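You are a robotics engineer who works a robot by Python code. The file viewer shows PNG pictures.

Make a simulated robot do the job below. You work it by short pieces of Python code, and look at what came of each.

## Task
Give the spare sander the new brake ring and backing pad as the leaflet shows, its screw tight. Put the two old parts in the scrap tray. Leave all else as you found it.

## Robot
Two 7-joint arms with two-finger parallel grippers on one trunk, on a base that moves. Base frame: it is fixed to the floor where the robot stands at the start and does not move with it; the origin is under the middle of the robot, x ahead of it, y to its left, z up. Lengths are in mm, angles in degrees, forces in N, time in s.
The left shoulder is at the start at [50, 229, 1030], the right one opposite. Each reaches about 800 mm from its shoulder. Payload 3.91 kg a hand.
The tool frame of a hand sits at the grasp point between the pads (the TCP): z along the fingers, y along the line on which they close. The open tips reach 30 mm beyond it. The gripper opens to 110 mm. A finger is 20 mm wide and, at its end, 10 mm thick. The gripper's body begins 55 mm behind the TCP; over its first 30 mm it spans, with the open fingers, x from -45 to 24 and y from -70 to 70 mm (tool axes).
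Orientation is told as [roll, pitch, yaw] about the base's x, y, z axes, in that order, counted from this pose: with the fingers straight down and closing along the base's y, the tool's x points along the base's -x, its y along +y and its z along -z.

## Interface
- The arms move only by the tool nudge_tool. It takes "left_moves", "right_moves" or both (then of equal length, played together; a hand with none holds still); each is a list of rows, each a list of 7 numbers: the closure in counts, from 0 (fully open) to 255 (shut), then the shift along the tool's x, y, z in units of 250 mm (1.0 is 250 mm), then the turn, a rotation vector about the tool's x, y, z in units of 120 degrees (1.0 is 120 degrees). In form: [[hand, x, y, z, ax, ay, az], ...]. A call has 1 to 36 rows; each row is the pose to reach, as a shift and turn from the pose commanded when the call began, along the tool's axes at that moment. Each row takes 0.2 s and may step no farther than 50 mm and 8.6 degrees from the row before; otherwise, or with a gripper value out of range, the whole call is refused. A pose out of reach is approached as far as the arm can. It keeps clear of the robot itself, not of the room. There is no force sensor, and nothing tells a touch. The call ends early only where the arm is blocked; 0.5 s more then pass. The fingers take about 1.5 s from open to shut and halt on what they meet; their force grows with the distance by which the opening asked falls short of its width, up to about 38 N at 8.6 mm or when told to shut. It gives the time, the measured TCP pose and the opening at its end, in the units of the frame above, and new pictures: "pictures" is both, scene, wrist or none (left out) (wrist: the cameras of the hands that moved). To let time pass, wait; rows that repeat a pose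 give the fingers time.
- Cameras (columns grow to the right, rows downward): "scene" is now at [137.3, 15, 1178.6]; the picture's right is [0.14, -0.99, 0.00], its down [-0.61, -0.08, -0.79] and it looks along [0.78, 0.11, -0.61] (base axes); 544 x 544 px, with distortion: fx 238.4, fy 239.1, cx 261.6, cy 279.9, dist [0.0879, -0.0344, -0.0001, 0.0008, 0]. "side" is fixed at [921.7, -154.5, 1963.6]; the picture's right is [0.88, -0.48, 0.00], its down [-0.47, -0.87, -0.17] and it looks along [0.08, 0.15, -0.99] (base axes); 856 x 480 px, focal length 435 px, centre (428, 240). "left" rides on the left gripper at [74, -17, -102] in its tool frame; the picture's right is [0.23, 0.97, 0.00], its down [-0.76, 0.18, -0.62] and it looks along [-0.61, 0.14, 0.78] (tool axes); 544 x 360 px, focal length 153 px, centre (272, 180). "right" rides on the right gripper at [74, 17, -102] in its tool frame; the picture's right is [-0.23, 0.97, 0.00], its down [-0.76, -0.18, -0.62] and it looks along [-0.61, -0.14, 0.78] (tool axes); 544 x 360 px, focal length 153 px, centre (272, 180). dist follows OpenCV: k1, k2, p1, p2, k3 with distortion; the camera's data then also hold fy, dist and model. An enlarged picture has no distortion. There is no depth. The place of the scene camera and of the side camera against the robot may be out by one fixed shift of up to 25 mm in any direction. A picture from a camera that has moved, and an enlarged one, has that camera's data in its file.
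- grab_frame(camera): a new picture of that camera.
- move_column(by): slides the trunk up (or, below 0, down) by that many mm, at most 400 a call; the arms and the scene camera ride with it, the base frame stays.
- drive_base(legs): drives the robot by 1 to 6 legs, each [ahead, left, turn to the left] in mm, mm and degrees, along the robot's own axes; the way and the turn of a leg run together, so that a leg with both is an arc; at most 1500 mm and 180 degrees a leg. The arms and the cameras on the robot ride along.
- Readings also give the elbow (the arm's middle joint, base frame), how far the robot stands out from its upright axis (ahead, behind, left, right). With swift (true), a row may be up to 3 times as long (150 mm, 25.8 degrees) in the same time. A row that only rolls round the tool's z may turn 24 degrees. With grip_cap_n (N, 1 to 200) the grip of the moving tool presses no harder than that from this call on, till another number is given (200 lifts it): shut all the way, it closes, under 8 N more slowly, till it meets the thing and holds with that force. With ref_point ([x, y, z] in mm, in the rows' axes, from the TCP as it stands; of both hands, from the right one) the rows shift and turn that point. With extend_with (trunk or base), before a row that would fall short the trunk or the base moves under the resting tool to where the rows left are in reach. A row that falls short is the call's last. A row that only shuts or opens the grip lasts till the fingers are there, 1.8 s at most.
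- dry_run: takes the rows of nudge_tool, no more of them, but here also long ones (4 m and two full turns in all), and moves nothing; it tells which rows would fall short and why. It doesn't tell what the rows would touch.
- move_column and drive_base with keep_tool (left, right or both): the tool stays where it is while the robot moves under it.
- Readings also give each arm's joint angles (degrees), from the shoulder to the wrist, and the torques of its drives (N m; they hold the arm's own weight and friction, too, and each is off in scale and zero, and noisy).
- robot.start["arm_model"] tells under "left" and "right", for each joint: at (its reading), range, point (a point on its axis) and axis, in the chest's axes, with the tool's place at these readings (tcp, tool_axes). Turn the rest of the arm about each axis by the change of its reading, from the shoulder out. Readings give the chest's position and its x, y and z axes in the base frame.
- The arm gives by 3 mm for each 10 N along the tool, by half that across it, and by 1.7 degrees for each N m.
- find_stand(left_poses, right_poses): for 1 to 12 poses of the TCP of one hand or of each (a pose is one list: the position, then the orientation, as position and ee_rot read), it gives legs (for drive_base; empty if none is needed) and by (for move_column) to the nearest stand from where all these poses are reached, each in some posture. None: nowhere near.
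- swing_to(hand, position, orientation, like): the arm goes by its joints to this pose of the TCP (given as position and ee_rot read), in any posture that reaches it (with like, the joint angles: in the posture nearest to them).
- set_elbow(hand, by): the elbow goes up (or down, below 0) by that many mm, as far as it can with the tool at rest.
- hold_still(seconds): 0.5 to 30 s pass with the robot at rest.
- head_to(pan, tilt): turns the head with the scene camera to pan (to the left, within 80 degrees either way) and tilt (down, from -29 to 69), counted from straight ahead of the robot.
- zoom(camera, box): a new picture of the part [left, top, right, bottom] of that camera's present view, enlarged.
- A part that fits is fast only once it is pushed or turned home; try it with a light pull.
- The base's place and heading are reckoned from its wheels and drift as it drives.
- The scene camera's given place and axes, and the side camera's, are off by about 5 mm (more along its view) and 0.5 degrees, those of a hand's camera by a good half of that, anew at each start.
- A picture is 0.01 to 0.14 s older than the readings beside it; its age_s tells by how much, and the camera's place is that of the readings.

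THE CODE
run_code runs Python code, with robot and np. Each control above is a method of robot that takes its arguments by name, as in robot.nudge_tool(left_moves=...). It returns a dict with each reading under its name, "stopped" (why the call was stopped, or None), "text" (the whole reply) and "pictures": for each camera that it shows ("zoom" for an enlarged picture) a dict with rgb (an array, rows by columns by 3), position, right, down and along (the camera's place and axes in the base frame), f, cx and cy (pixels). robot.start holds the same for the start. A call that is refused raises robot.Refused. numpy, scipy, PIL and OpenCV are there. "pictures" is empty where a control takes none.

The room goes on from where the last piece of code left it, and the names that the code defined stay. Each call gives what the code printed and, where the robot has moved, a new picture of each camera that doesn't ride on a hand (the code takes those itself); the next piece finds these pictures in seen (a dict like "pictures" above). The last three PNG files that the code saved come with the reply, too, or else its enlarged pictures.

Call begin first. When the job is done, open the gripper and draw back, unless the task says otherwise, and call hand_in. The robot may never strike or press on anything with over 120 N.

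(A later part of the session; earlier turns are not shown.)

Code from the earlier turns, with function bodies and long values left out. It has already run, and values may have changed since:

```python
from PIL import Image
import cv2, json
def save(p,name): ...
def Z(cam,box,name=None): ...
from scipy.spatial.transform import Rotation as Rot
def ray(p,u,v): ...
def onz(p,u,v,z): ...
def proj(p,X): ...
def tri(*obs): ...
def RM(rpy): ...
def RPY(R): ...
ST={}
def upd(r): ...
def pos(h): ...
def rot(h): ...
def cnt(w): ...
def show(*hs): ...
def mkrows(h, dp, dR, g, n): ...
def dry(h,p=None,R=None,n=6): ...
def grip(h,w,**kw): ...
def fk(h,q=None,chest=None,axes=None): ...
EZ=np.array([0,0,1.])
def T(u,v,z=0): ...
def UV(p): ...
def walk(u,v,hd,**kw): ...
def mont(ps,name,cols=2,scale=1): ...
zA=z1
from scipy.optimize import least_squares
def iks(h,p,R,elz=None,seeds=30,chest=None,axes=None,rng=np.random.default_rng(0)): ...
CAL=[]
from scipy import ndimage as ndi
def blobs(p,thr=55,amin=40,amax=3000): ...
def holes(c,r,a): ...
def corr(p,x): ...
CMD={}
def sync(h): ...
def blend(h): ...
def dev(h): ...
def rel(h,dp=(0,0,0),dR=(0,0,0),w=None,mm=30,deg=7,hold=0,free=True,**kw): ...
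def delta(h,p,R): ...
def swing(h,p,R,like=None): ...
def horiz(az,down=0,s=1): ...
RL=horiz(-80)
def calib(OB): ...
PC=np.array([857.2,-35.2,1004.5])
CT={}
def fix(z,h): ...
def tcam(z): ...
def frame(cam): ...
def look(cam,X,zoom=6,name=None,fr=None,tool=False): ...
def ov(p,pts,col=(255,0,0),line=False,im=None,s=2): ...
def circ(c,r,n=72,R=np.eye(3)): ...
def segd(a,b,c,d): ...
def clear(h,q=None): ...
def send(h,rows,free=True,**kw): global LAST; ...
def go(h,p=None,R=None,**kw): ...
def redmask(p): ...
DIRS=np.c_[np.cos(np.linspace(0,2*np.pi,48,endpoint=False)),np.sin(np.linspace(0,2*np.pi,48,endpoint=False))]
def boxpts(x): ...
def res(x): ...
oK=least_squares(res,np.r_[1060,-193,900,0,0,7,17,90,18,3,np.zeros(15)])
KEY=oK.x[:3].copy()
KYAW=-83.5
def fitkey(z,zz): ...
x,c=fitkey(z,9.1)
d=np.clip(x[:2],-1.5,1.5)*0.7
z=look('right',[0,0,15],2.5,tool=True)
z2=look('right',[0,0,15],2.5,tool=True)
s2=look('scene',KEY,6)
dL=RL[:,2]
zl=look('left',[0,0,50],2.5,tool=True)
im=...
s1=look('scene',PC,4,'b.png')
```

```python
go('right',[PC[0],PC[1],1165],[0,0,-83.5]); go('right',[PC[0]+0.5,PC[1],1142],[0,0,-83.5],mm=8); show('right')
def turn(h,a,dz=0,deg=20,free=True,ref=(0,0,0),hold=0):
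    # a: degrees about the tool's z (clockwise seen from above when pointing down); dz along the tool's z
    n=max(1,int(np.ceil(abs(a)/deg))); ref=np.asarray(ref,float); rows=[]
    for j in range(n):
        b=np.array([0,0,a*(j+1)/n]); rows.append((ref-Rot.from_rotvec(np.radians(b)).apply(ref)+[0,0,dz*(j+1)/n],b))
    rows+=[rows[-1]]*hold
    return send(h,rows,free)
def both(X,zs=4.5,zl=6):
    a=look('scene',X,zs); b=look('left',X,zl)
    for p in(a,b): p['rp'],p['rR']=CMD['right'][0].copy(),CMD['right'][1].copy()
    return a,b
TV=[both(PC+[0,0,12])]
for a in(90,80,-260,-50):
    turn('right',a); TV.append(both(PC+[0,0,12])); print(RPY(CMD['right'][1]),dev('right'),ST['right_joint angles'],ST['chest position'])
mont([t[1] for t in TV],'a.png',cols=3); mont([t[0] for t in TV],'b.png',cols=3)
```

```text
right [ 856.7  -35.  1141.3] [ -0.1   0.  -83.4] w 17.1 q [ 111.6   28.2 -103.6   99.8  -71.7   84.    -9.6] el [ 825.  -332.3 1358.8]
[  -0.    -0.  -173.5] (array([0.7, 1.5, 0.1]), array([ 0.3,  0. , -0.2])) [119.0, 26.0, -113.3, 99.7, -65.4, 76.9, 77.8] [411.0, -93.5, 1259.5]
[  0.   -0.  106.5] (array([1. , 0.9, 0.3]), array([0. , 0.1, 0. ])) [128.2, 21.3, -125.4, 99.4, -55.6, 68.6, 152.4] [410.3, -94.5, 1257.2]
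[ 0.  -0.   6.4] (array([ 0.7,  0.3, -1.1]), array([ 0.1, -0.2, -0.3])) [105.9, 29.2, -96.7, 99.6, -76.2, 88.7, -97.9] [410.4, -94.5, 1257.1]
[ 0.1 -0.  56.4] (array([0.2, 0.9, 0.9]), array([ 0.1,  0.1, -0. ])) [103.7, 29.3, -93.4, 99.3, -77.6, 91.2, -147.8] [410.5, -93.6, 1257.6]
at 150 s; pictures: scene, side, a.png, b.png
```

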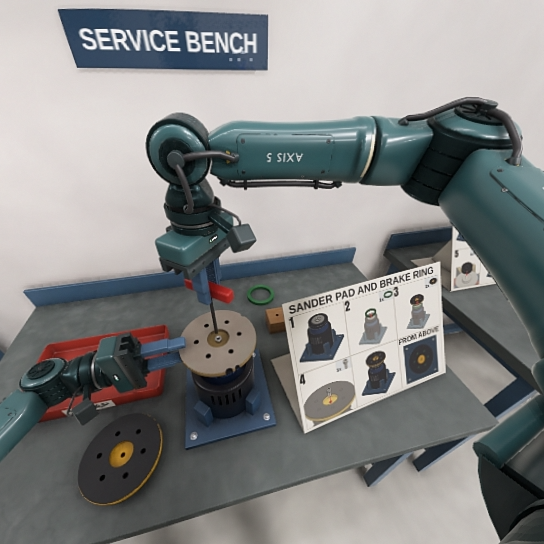

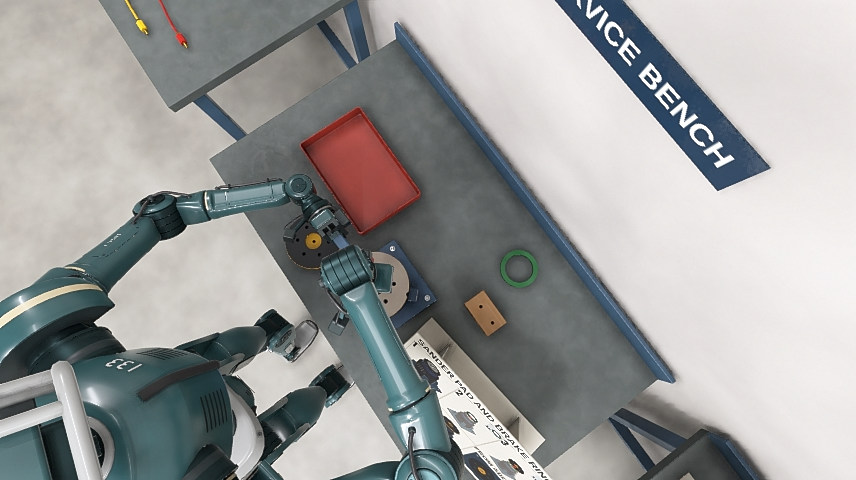

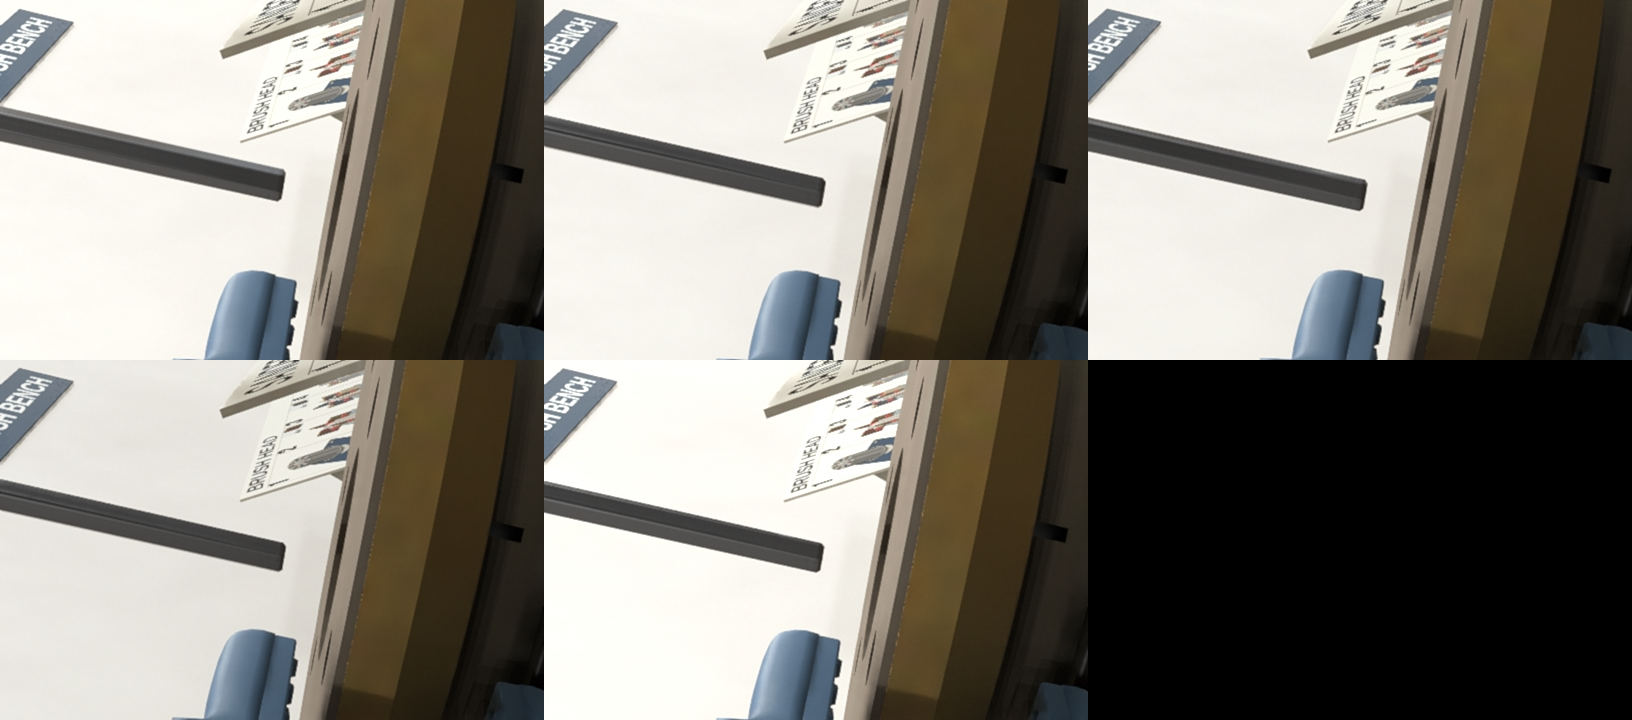

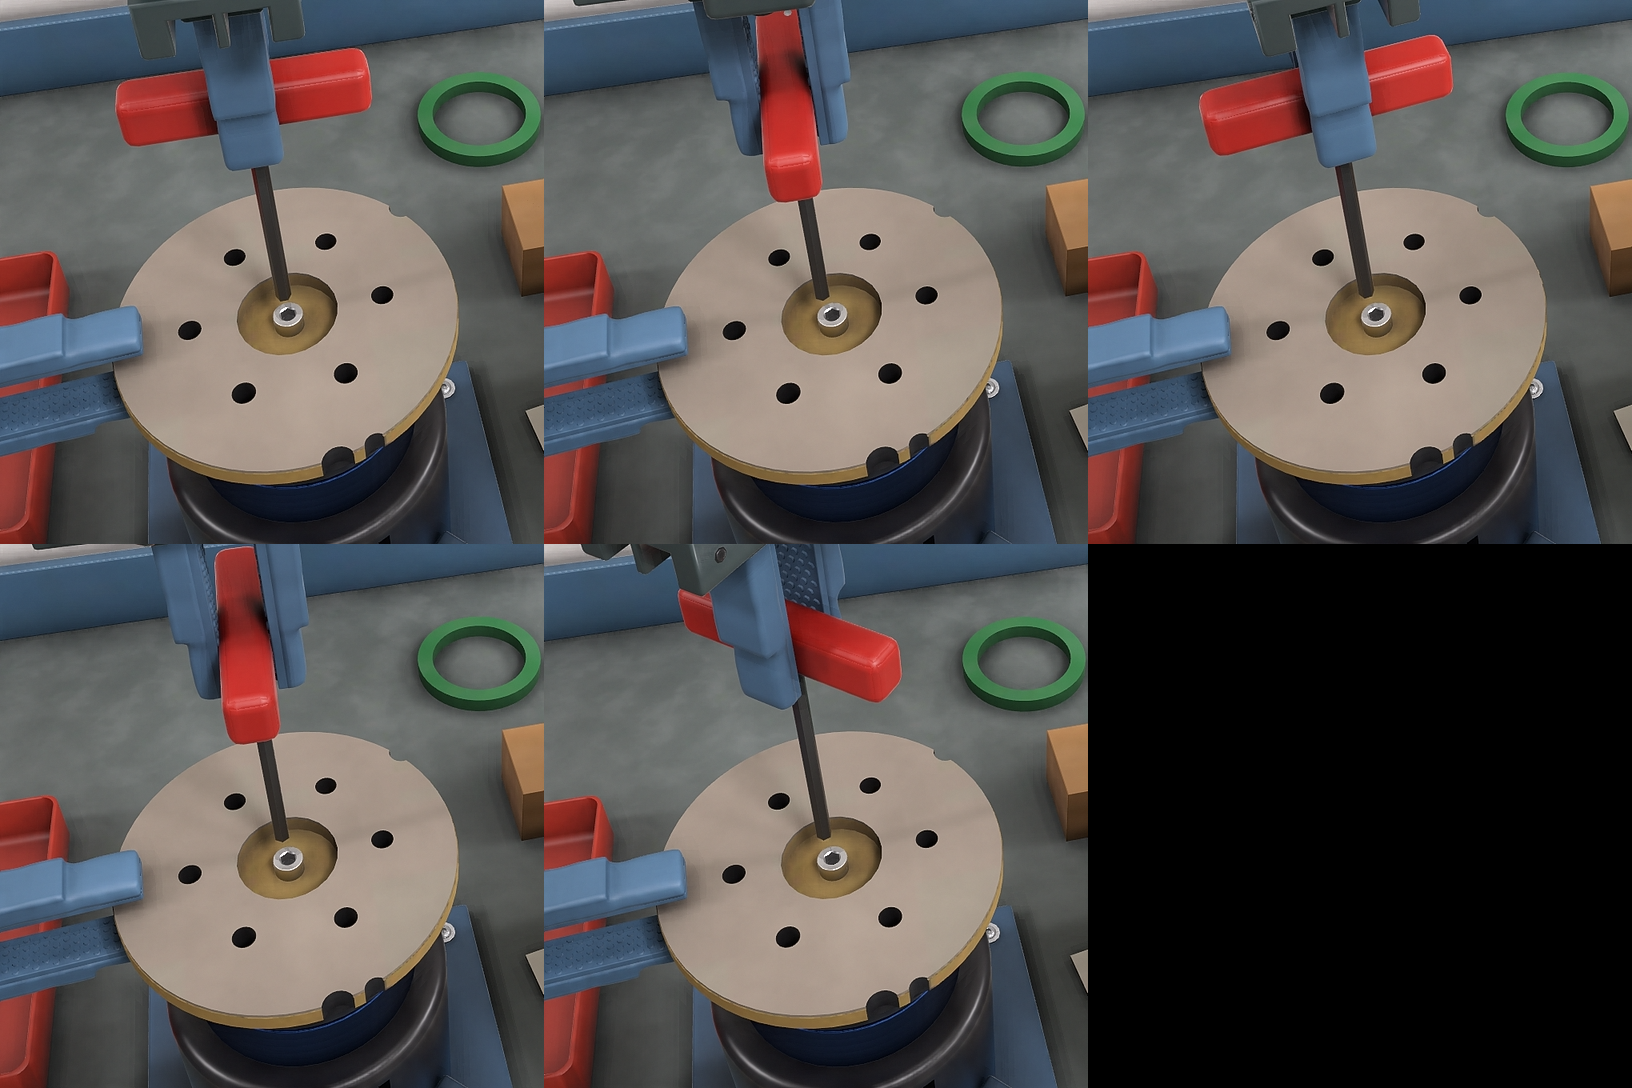

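```python
def rect(p,c,half,s=20,R=np.eye(3)):
    # top view: image right = -y, image up = +x
    n=int(2*half*s); g=(np.arange(n)-n/2+0.5)/s
    X=np.asarray(c,float)+(np.stack([-g[:,None]+0*g[None],-g[None]+0*g[:,None],np.zeros((n,n))],-1).reshape(-1,3))@R.T
    uv=proj(p,X).reshape(n,n,2).astype(np.float32)
    return cv2.remap(np.asarray(p['rgb']).astype(np.uint8),uv[...,0],uv[...,1],cv2.INTER_CUBIC)
def reg(p,C=None,a0=36.5,thr=75,verbose=False):
    # shift the camera so that the six holes fall on the model; returns the picture and the holes' angle
    C=PC if C is None else C
    b=blobs(p,thr,60); W=np.array([onz(p,u,v,C[2]) for u,v,a in b])
    best=None
    cands=[C[:2]]+[(W[i,:2]+W[j,:2])/2 for i in range(len(W)) for j in range(i) if abs(np.linalg.norm(W[i]-W[j])-84)<8]
    for c in cands:
        k=np.abs(np.linalg.norm(W[:,:2]-c,axis=1)-42)<4
        if best is None or k.sum()>best[0].sum(): best=(k,c)
    k,c=best; b=b[k];W=W[k]; ang=np.degrees(np.arctan2(W[:,1]-c[1],W[:,0]-c[0]))
    a=np.degrees(np.angle(np.exp(1j*np.radians(ang*6)).sum()))/6; idx=np.round((ang-a)/60).astype(int)%6
    def f(x):
        q=dict(p); q['position']=p['position']+x[:3]; return np.r_[(proj(q,holes(C,42,x[3])[idx])-b[:,:2]).ravel(),x[:3]/100]
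    o=least_squares(f,[0,0,0,a]); q=dict(p); q['position']=p['position']+o.x[:3]; q['ang']=o.x[3]%60; q['shift']=o.x[:3]
    if verbose: print('reg',len(b),o.x,round(float(np.sqrt(np.mean(o.fun[:-3]**2))),2))
    return q
ims=[rect(reg(p,verbose=True),PC-[0,0,1],10) for p in (zA,TV[0][0],CAL[3],CAL[6])]
mont(ims,'a.png',cols=4)
mont([np.asarray(t[1]['rgb'])[40:320,200:420] for t in TV],'b.png',cols=5,scale=1.6)
im=ov(TV[0][1],circ(PC,22),line=True,s=3); im=ov(TV[0][1],np.r_[holes(PC,42,36.5),[PC]],im=im,s=3); Image.fromarray(im).save('c.png')
```

```text
reg 4 [ -2.6  -5.8  -2.1 -23.4] 0.02
reg 6 [ 13.3   6.8  -1.8 -23.4] 0.16
reg 6 [ -4.    3.6  -1.  -23.4] 0.08
reg 6 [  1.2  -4.5  -1.6 -23.6] 0.02
at 150 s; pictures: a.png, b.png, c.png
```

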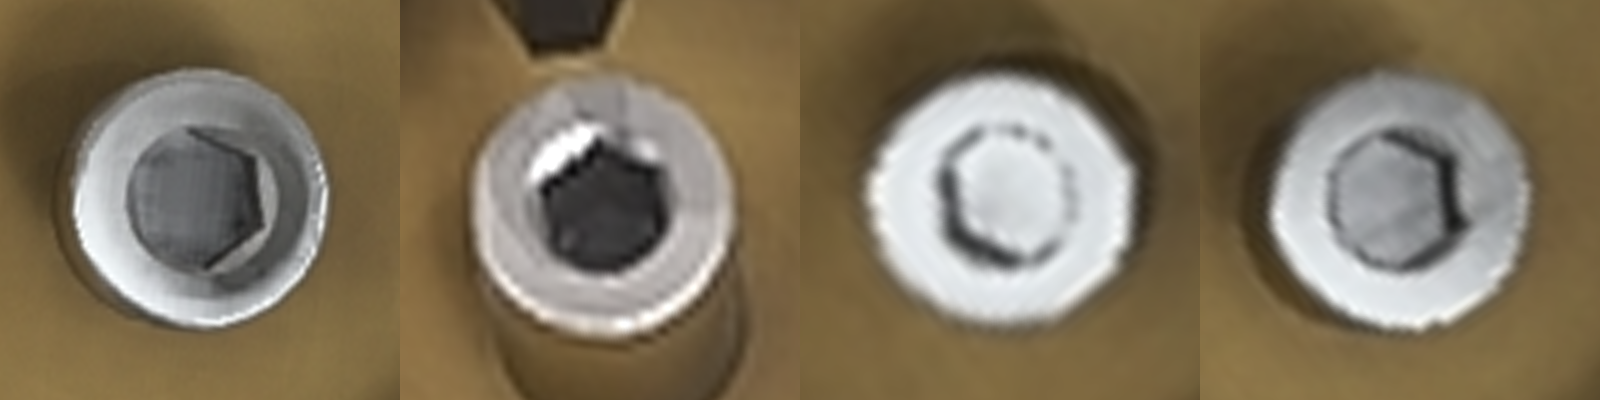

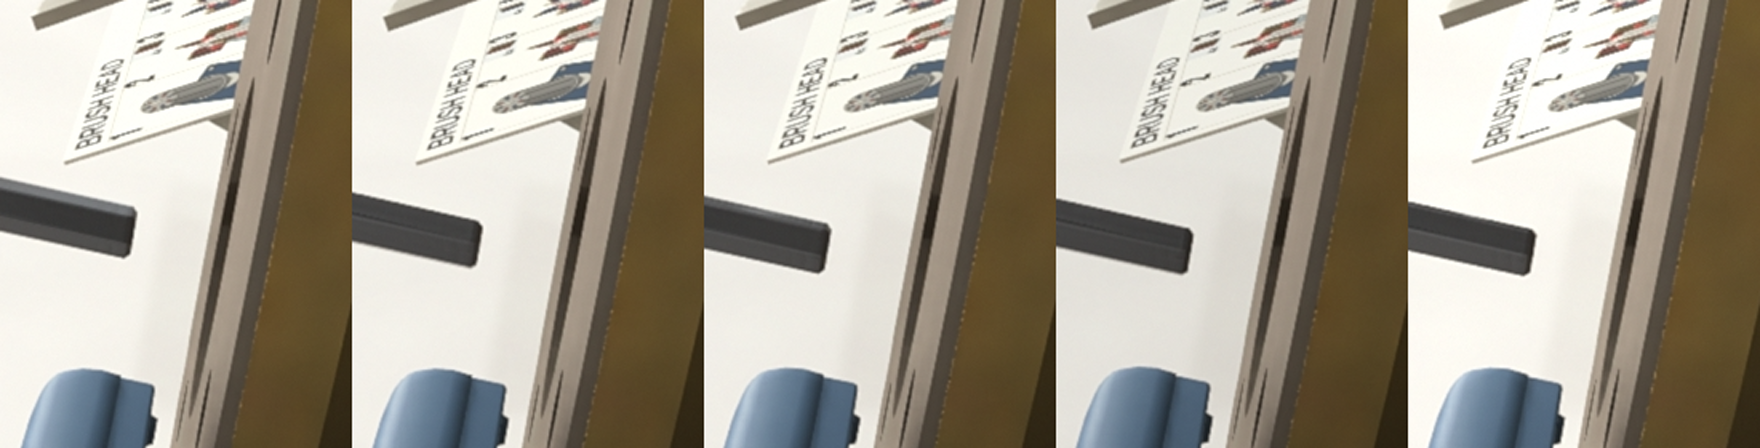

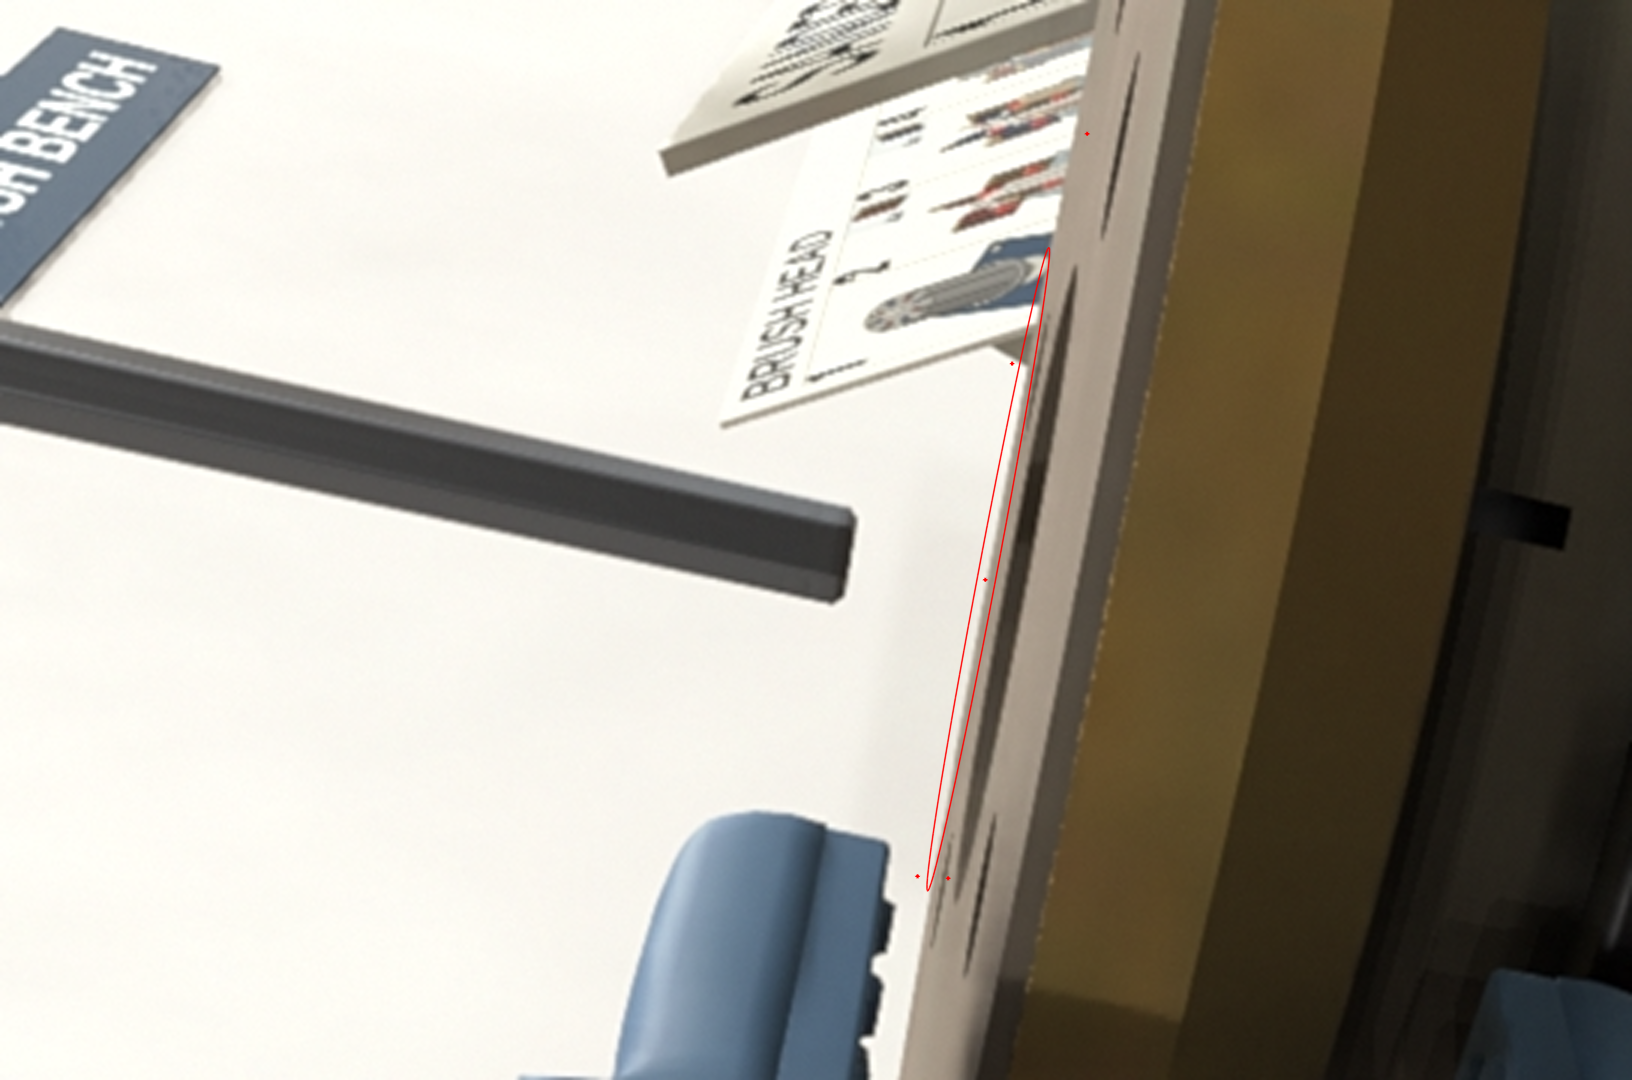

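```python
turn('right',290); print(RPY(CMD['right'][1]),ST['right_joint angles'])
rel('left',[0,0,-1])
a0=look('left',PC+[0,0,12],6); t0=np.array(ST['left_joint torques'])
print(grip('left',0)); a1=look('left',PC+[0,0,12],6); print(dev('left'),np.array(ST['left_joint torques'])-t0)
def bgshift(a,b,box):
    x0,y0,x1,y1=box; A=cv2.cvtColor(np.asarray(a['rgb']),cv2.COLOR_RGB2GRAY).astype(np.float32)[y0:y1,x0:x1];B=cv2.cvtColor(np.asarray(b['rgb']),cv2.COLOR_RGB2GRAY).astype(np.float32)[y0:y1,x0:x1]
    s,_=cv2.phaseCorrelate(A,B,cv2.createHanningWindow(A.shape[::-1],cv2.CV_32F)); return np.array(s)-[b['cx']-a['cx'],b['cy']-a['cy']]
print(bgshift(a0,a1,(340,60,540,260)),bgshift(a0,a1,(200,10,340,140)))
mont([a0,a1],'a.png',scale=1.5)
```

```text
[ -0.   -0.  126.5] [124.9, 23.1, -121.1, 99.6, -59.8, 71.5, 134.8]
18.7
(array([0.9, 0.4, 0.8]), array([ 0. , -0.2, -0.1])) [-0.8  1.  -1.2 -0.7 -0.5  0.2  0. ]
[9.8 2. ] [2.7 1.7]
at 154 s; pictures: scene, side, a.png
```

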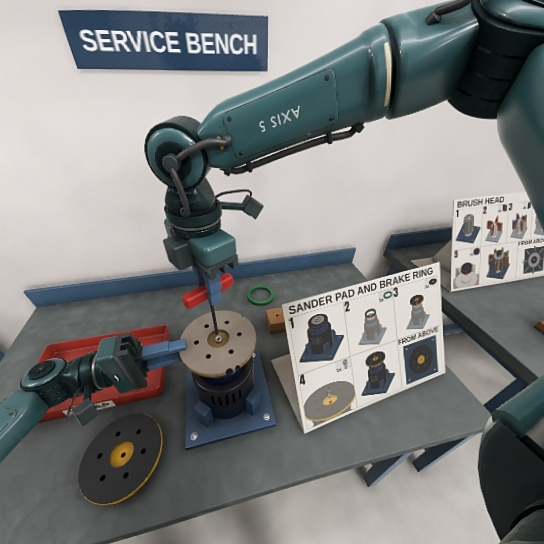

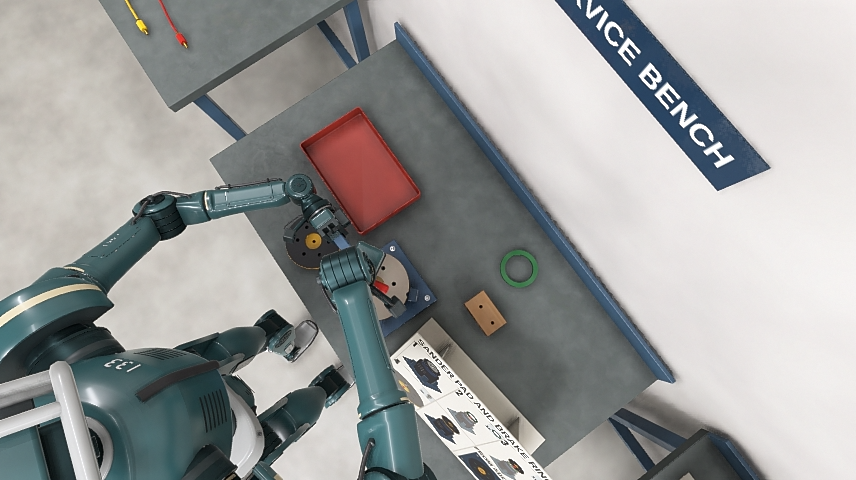

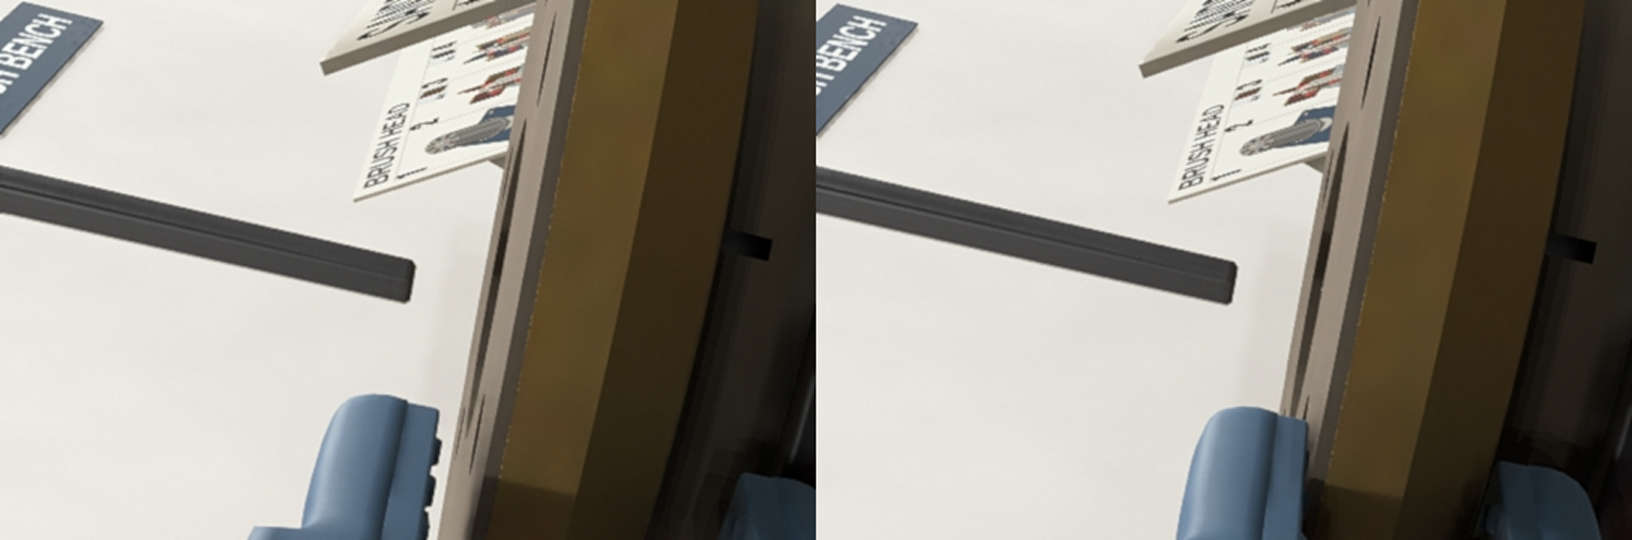

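```python
rel('left',[0,0,1.2],free=False)
sa,la=both(PC+[0,0,12])
sa=reg(sa,verbose=True)
im=ov(la,circ(PC,22),line=True,s=3); im=ov(la,np.r_[holes(PC,42,36.5),[PC]],im=im,s=3); Image.fromarray(im).save('a.png')
def shaft(p,X,z0,z1,thr=None,half=7):
    # lateral offset (mm) of a dark upright rod from the vertical through X, as seen from p, at heights z0..z1
    d=X-p['position']; d[2]=0; d/=np.linalg.norm(d); n=np.array([-d[1],d[0],0])
    s=np.arange(-half,half,0.05); zs=np.arange(z0,z1,0.5)
    P=X+s[None,:,None]*n+zs[:,None,None]*EZ
    uv=proj(p,P.reshape(-1,3)).reshape(len(zs),len(s),2).astype(np.float32)
    g=cv2.remap(np.asarray(p['rgb']).astype(np.float32).max(2),uv[...,0],uv[...,1],cv2.INTER_LINEAR)
    out=[]
    for z,row in zip(zs,g):
        bg=np.median(np.r_[row[:15],row[-15:]]); lo=np.percentile(row,15); t=(bg+lo)/2+0.1*(bg-lo); m=row<t
        L,k=ndi.label(m)
        if k and bg-lo>25:
            j=np.argmax(np.bincount(L)[1:])+1; ss=s[L==j]
            if 5<ss[-1]-ss[0]<8: out.append((z,(ss[0]+ss[-1])/2,ss[-1]-ss[0]))
    return n,np.array(out)
for p,z0,z1 in((sa,26,50),(la,2,55)):
    n,o_=shaft(p,PC.copy(),z0,z1); print(n,len(o_),o_[0],o_[-1],np.polyfit(o_[:,0],o_[:,1],1).round(3).tolist(),o_[:,2].mean())
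```

```text
reg 6 [ 13.6   7.   -1.9 -23.4] 0.16
[-0.2  1.   0. ] 48 [26.   0.6  7.5] [49.5  1.1  5.9] [-0.002, 1.227] 5.942708333333312
[0.9 0.5 0. ] 89 [10.5  2.2  5.1] [54.5  2.   5.9] [-0.003, 2.194] 5.972471910112337
at 155 s; pictures: scene, side, a.png
```

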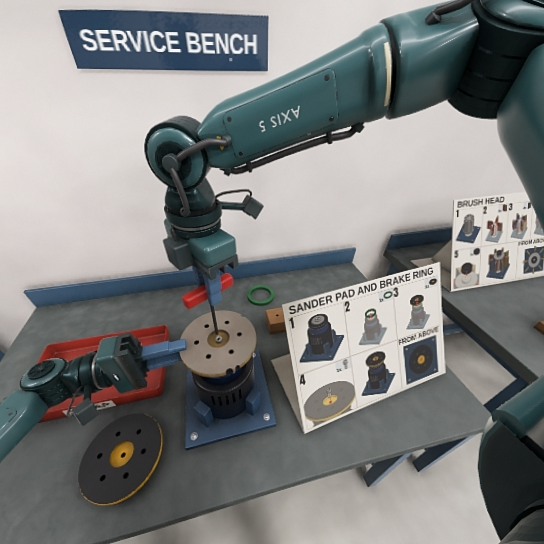

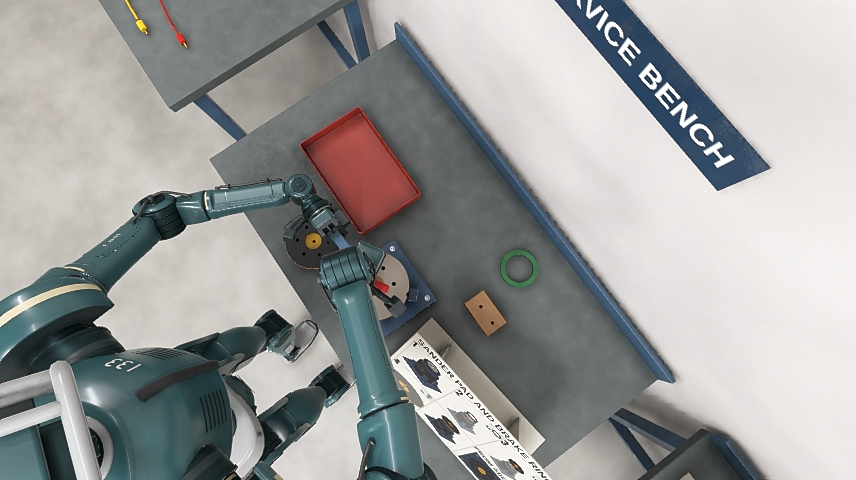

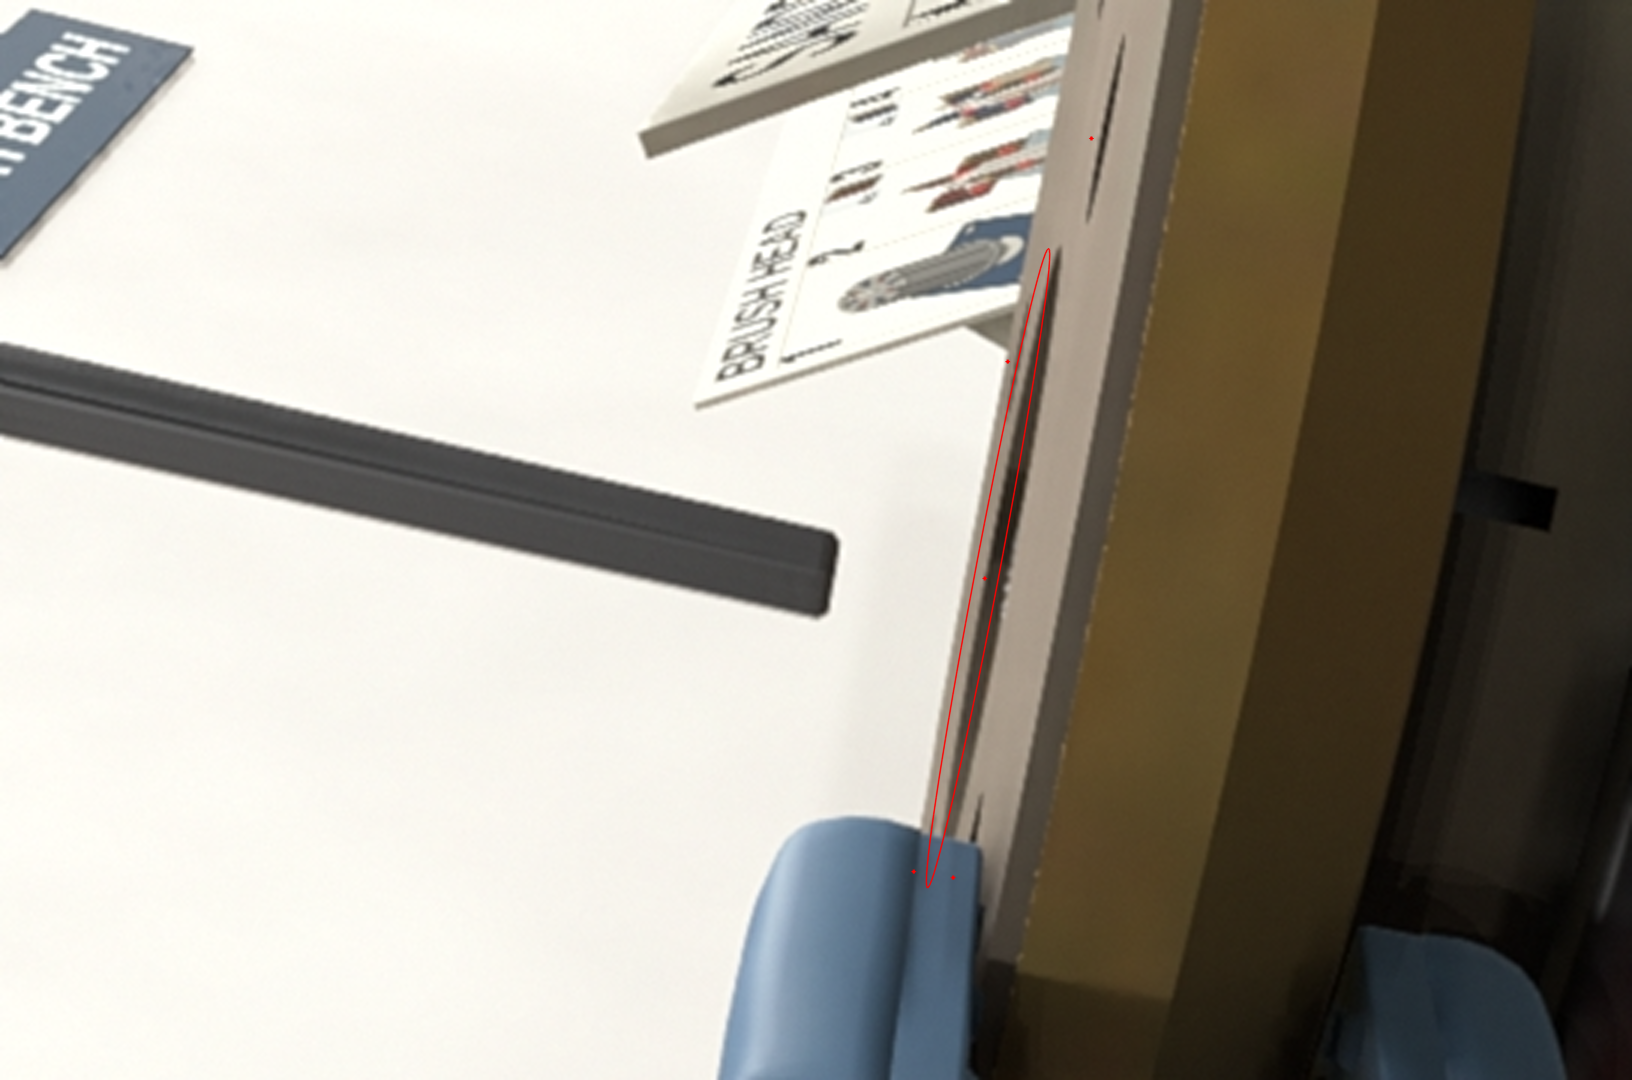

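```python
def freeze(z,du,dv):
    # returns data that pin the left camera to the pad
    k=z['f']/153.; W,H=544,360
    x0=272-z['cx']/k; y0=180-z['cy']/k
    o,d=ray(z,*(proj(z,PC)[0]+[du,dv])); Xo=o+d*np.linalg.norm(PC-o)
    return dict(box=[x0,y0,x0+W/k,y0+H/k],position=z['position']+PC-Xo,right=z['right'],down=z['down'],along=z['along'])
LF=freeze(la,14/3,-8.5/3)
def lview():
    z=Z('left',[float(x) for x in LF['box']]); z.update({k:LF[k] for k in('position','right','down','along')}); return z
def tipmeas(zs=(28,50),verbose=True,name=None,zl0=3):
    s=reg(look('scene',PC+[0,0,12],4.5)); l=lview()
    n1,o1=shaft(s,PC.copy(),*zs); n2,o2=shaft(l,PC.copy(),zl0,55)
    tipz=o2[0,0]; o2=o2[2:]
    a=np.median(o1[:,1]); f2=np.polyfit(o2[:,0],o2[:,1],1); b=np.polyval(f2,10)
    xy=np.linalg.solve(np.array([n1[:2],n2[:2]]),[a,b])
    if verbose: print('tip xy',xy.round(2).tolist(),'z',tipz,'lean L',round(float(np.degrees(f2[0])),2),'n',len(o1),len(o2),'pad ang',round(float(s['ang']),1))
    if name: mont([s,l],name)
    return xy,tipz,s,l
for i in range(3):
    xy,tz,s,l=tipmeas()
    if np.linalg.norm(xy)<0.2: break
    rel('right',[-xy[0],-xy[1],0],free=False)
xy,tz,s,l=tipmeas(name='a.png'); print(CMD['right'][0],RPY(CMD['right'][1]))
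```

```text
tip xy [2.45, 1.63] z 11.5 lean L -0.17 n 44 85 pad ang 36.6
tip xy [0.01, 0.13] z 11.0 lean L -0.17 n 44 86 pad ang 36.6
tip xy [0.01, 0.13] z 11.0 lean L -0.17 n 44 86 pad ang 36.6
[ 855.4  -36.2 1141.8] [ -0.   -0.  126.5]
at 156 s; pictures: scene, side, a.png
```

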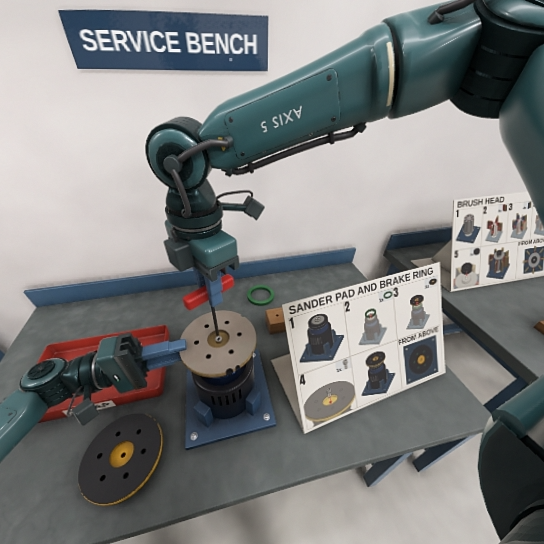

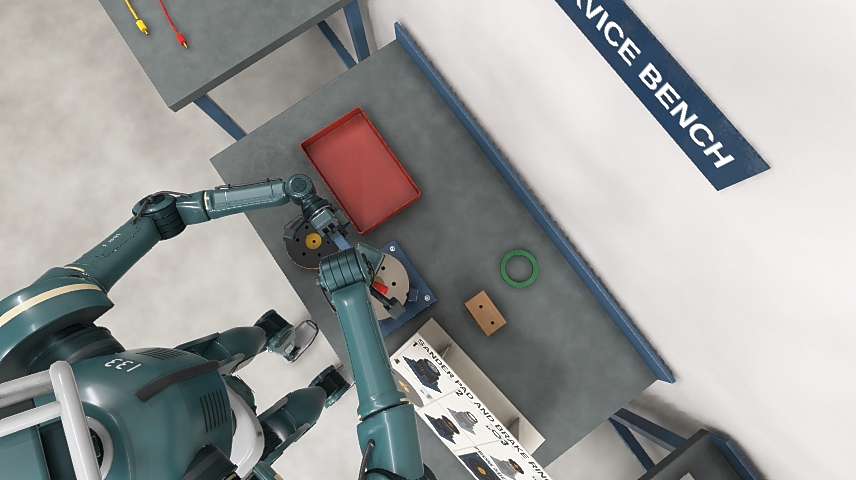

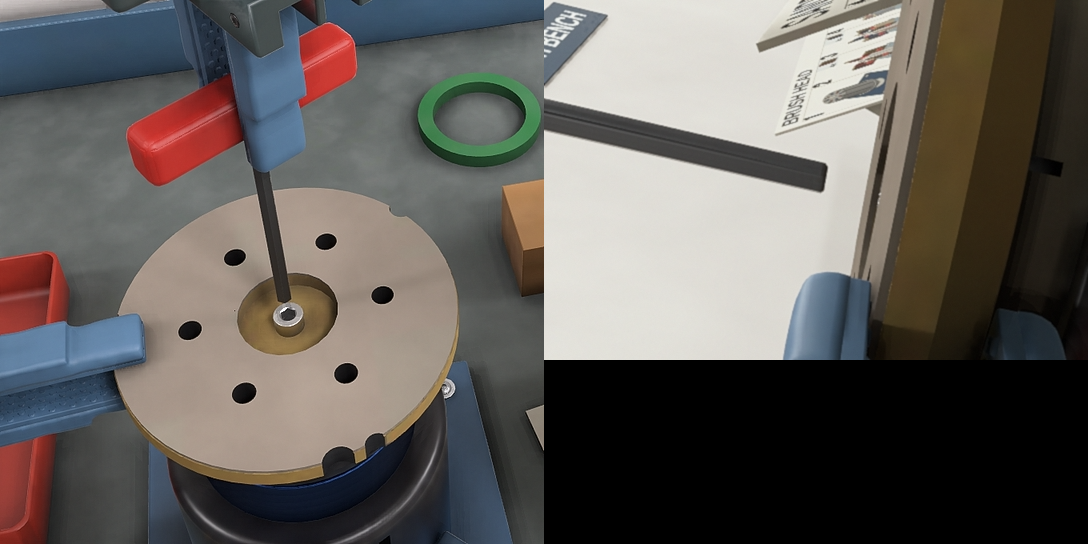

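```python
def rtrue(verbose=False):
    # the right hand's true TCP place, from the pad's holes in its camera
    z=look('right',[0,0,135],2.8,tool=True); t,Rc=CT['right']; R=CMD['right'][1]
    z['position']=CMD['right'][0]+R@t; z['right'],z['down'],z['along']=(R@Rc).T
    q=reg(z,verbose=verbose); return q['position']-R@t,q
P0,q=rtrue(True); print(P0,CMD['right'][0]); save(q,'b.png')
DZ=P0-CMD['right'][0]; ZT=P0[2]-10.8   # true TCP z at which the tip is level with the pad's top
for d in (8,2.5,2,2,2):
    rel('right',[0,0,-d],mm=3,free=False); P,q=rtrue()
    print('cmd tip',round(CMD['right'][0][2]+DZ[2]-ZT,2),'true tip',round(P[2]-ZT,2),(P-CMD['right'][0]-DZ).round(2).tolist(),ST['right_joint torques'])
    if P[2]-CMD['right'][0][2]-DZ[2]>1.2: break
s=look('scene',PC,6,'a.png')
```

```text
reg 5 [  1.    1.1  -1.5 -23.7] 0.36
[ 856.4  -35.1 1140.3] [ 855.4  -36.2 1141.8]
cmd tip 2.8 true tip 3.42 [0.4, -0.61, 0.62] [12.46, -0.46, 5.37, -2.96, -0.07, -0.15, 0.05]
cmd tip 0.3 true tip 1.33 [0.52, -0.12, 1.03] [12.29, -0.19, 5.56, -2.94, -0.04, -0.14, 0.05]
cmd tip -1.7 true tip -0.27 [0.61, 0.24, 1.43] [12.36, -0.34, 5.64, -2.84, -0.05, -0.14, 0.04]
at 158 s; pictures: scene, side, b.png, a.png
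```

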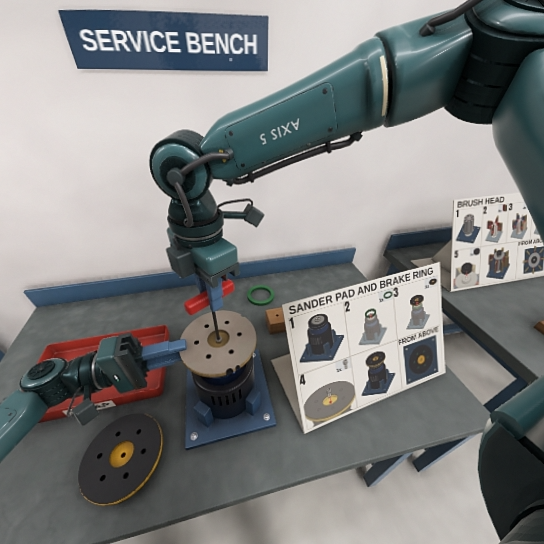

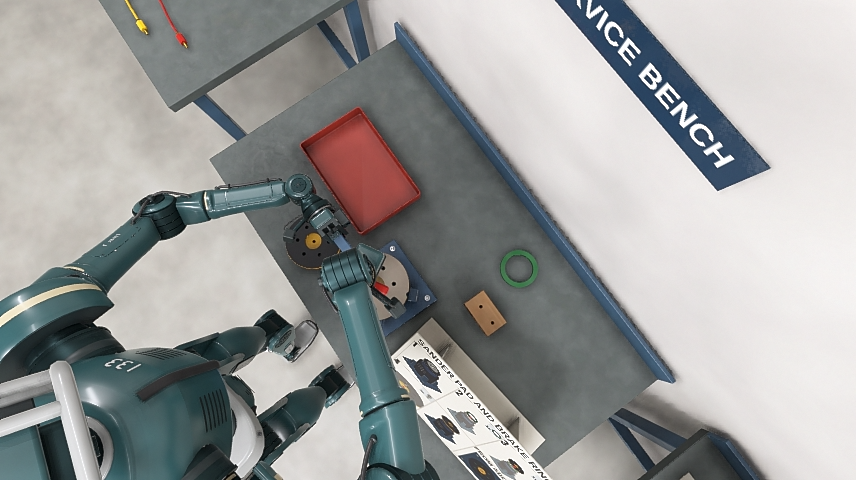

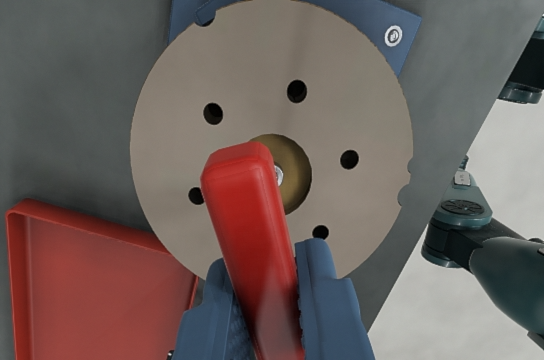

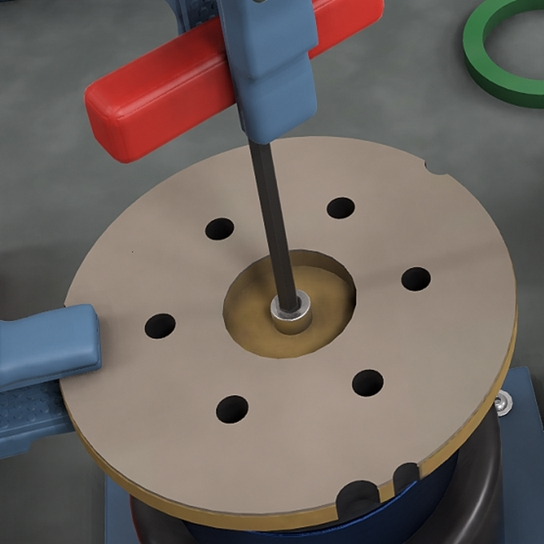

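```python
def lbox(X,k):
    p=dict(position=LF['position'],right=LF['right'],down=LF['down'],along=LF['along'],f=153.,cx=272.,cy=180.)
    u,v=proj(p,X)[0]; w,h=272/k,180/k; u=np.clip(u,w,544-w); v=np.clip(v,h,360-h)
    z=Z('left',[float(u-w),float(v-h),float(u+w),float(v+h)]); z.update({k:LF[k] for k in('position','right','down','along')}); return z
def hmeas(verbose=False):
    z=lbox(PC+[0,0,118],2.6); a=np.asarray(z['rgb']).astype(float); m=(a[...,0]>1.9*a[...,1])&(a[...,0]>45)&(a[...,2]>0.7*a[...,1])
    m=ndi.binary_opening(m,iterations=1); L,n=ndi.label(m); sz=ndi.sum(m,L,range(1,n+1)); m=np.isin(L,np.where(sz>150)[0]+1)
    s_=(np.argwhere(m)[:,::-1]@DIRS.T).max(0)+0.5; yaw=RPY(CMD['right'][1])[2]
    d=PC-LF['position']; d[2]=0; d/=np.linalg.norm(d); n=np.array([-d[1],d[0],0])
    f=lambda x:(proj(z,boxpts(np.r_[PC+n*x[0]+EZ*x[1],0,0,yaw+90+x[2],oK.x[6:10]]))@DIRS.T).max(0)-s_
    o=least_squares(lambda x:np.r_[f(x),x[2]*0.3],[0,118,0],loss='cauchy')
    if verbose: print('handle',o.x.round(2).tolist(),round(o.cost,1))
    return o.x[1],z
h0,z=hmeas(True); save(z,'b.png'); c0=CMD['right'][0][2]
print('cmd tip',c0+DZ[2]-ZT)
for d in (2,2,2,1.5):
    rel('right',[0,0,-d],mm=3,free=False); h,z=hmeas()
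    print('cmd tip',round(CMD['right'][0][2]+DZ[2]-ZT,2),'handle',round(h,2),'lag',round(h-h0-(CMD['right'][0][2]-c0),2),ST['right_joint torques'])
    if h-h0-(CMD['right'][0][2]-c0)>1.2: break
s=look('scene',PC,6,'a.png')
```

```text
handle [0.22, 116.16, -1.32] 28.0
cmd tip -1.7000000000000455
cmd tip -3.7 handle 113.78 lag -0.39 [12.26, -0.15, 5.71, -2.53, -0.02, -0.28, 0.04]
cmd tip -5.7 handle 111.98 lag -0.18 [13.41, 0.35, 5.52, -2.82, -0.19, -0.34, 0.06]
cmd tip -7.7 handle 111.46 lag 1.3 [12.63, -0.16, 5.53, -2.41, -0.18, -0.38, 0.05]
at 159 s; pictures: scene, side, b.png, a.png
```

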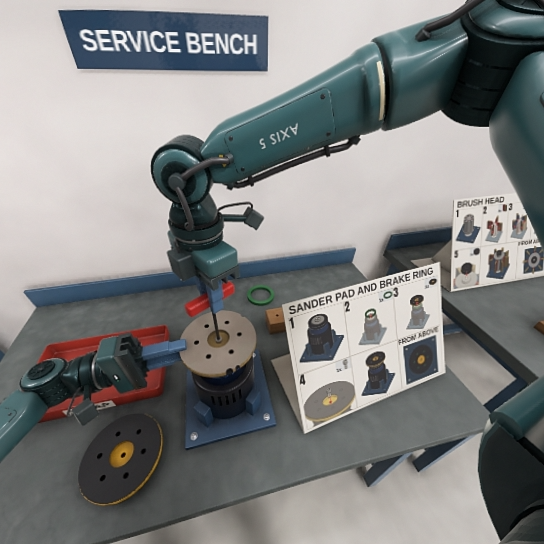

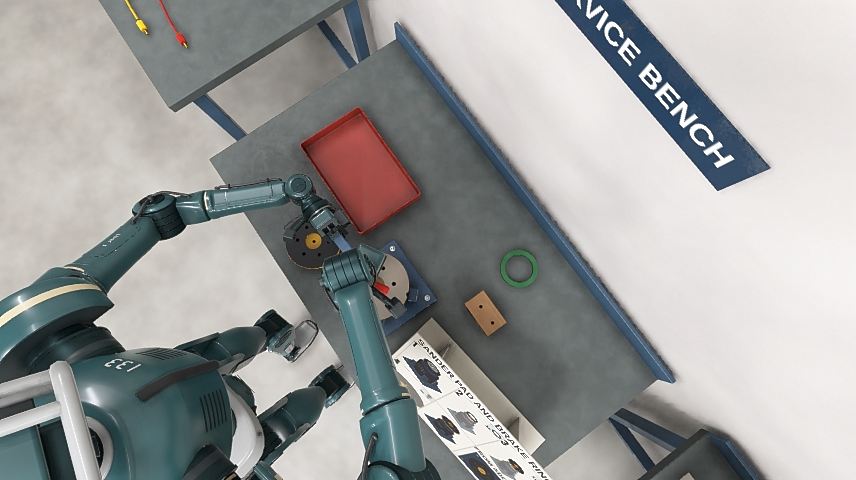

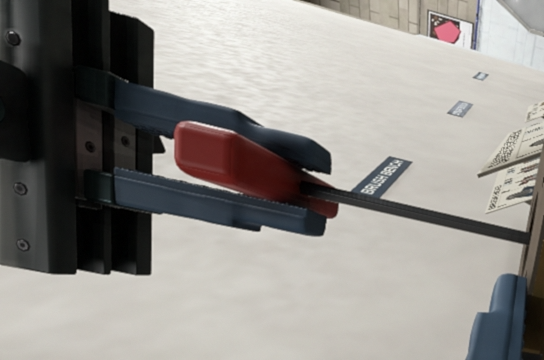

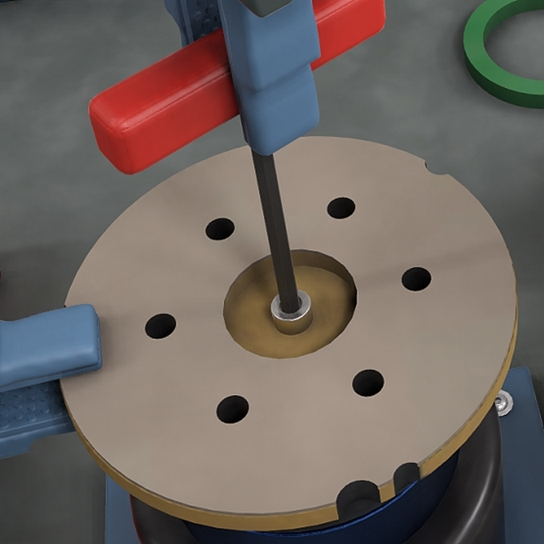

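```python
A=[];B=[]
for s_,l_ in TV:
    s2=reg(s_); l2=dict(l_); l2.update({k:TV[0][1][k] for k in('position','right','down','along')})
    R=s_['rR']
    for j,(p,z0,z1) in enumerate(((s2,28,50),(l2,14,40))):
        n,o_=shaft(p,PC.copy(),z0,z1); A.append([j==0,j==1,n@R[:,0],n@R[:,1]]);B.append(np.median(o_[:,1]))
x,*_=np.linalg.lstsq(np.array(A,float),np.array(B),rcond=None); print(x.round(2).tolist(),(np.array(A,float)@x-B).round(2).tolist())
REF=np.array([x[2],x[3],0])
def stat():
    d=dev('right'); return f"yaw {RPY(CMD['right'][1])[2]:.1f} dev {d[0]} {d[1]} t7 {ST['right_joint torques'][6]} w {ST['right_gripper_width']} | L dev {dev('left')[0]} {dev('left')[1][2]:.1f}"
print(stat())
for i in range(6):
    turn('right',-3,free=False,ref=REF); print(stat())
    if abs(ST['right_joint torques'][6])>1.5: break
s=reg(look('scene',PC+[0,0,12],4.5,'a.png'),verbose=True)
```

```text
[1.19, 2.3, -0.91, -0.83] [0.23, 0.45, -0.2, -0.43, 0.21, 0.32, -0.3, -0.38, 0.05, 0.03]
yaw 126.5 dev [1.2 0.8 1.1] [-0.  -0.2  0. ] t7 0.05 w 17.1 | L dev [ 0.7  0.4 -0.2] 0.0
yaw 129.5 dev [ 0.1 -0.   0.6] [-0.2 -0.4 -0.5] t7 0.02 w 17.1 | L dev [ 0.7  0.4 -0.2] 0.0
yaw 132.5 dev [ 0.3 -0.4  0.5] [-0.1 -0.3 -0.3] t7 0.03 w 17.1 | L dev [ 0.7  0.4 -0.2] 0.0
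yaw 135.5 dev [0.2 0.3 0.5] [-0.4 -0.2 -0.6] t7 -0.1 w 17.1 | L dev [ 0.7  0.4 -0.2] 0.0
yaw 138.5 dev [ 2.2 -0.   2. ] [-0.2 -0.1 -0.3] t7 -0.09 w 17.1 | L dev [ 0.7  0.4 -0.2] 0.0
yaw 141.5 dev [ 1.1 -0.2  0.8] [ 0.  -0.3 -0.3] t7 -0.06 w 17.1 | L dev [ 0.7  0.4 -0.2] 0.0
yaw 144.5 dev [1.1 0.2 0.8] [-0.2 -0.4 -0.4] t7 -0.11 w 17.1 | L dev [ 0.7  0.4 -0.2] 0.0
reg 6 [ 13.5   6.9  -2.  -23.2] 0.18
at 162 s; pictures: scene, side, a.png
```

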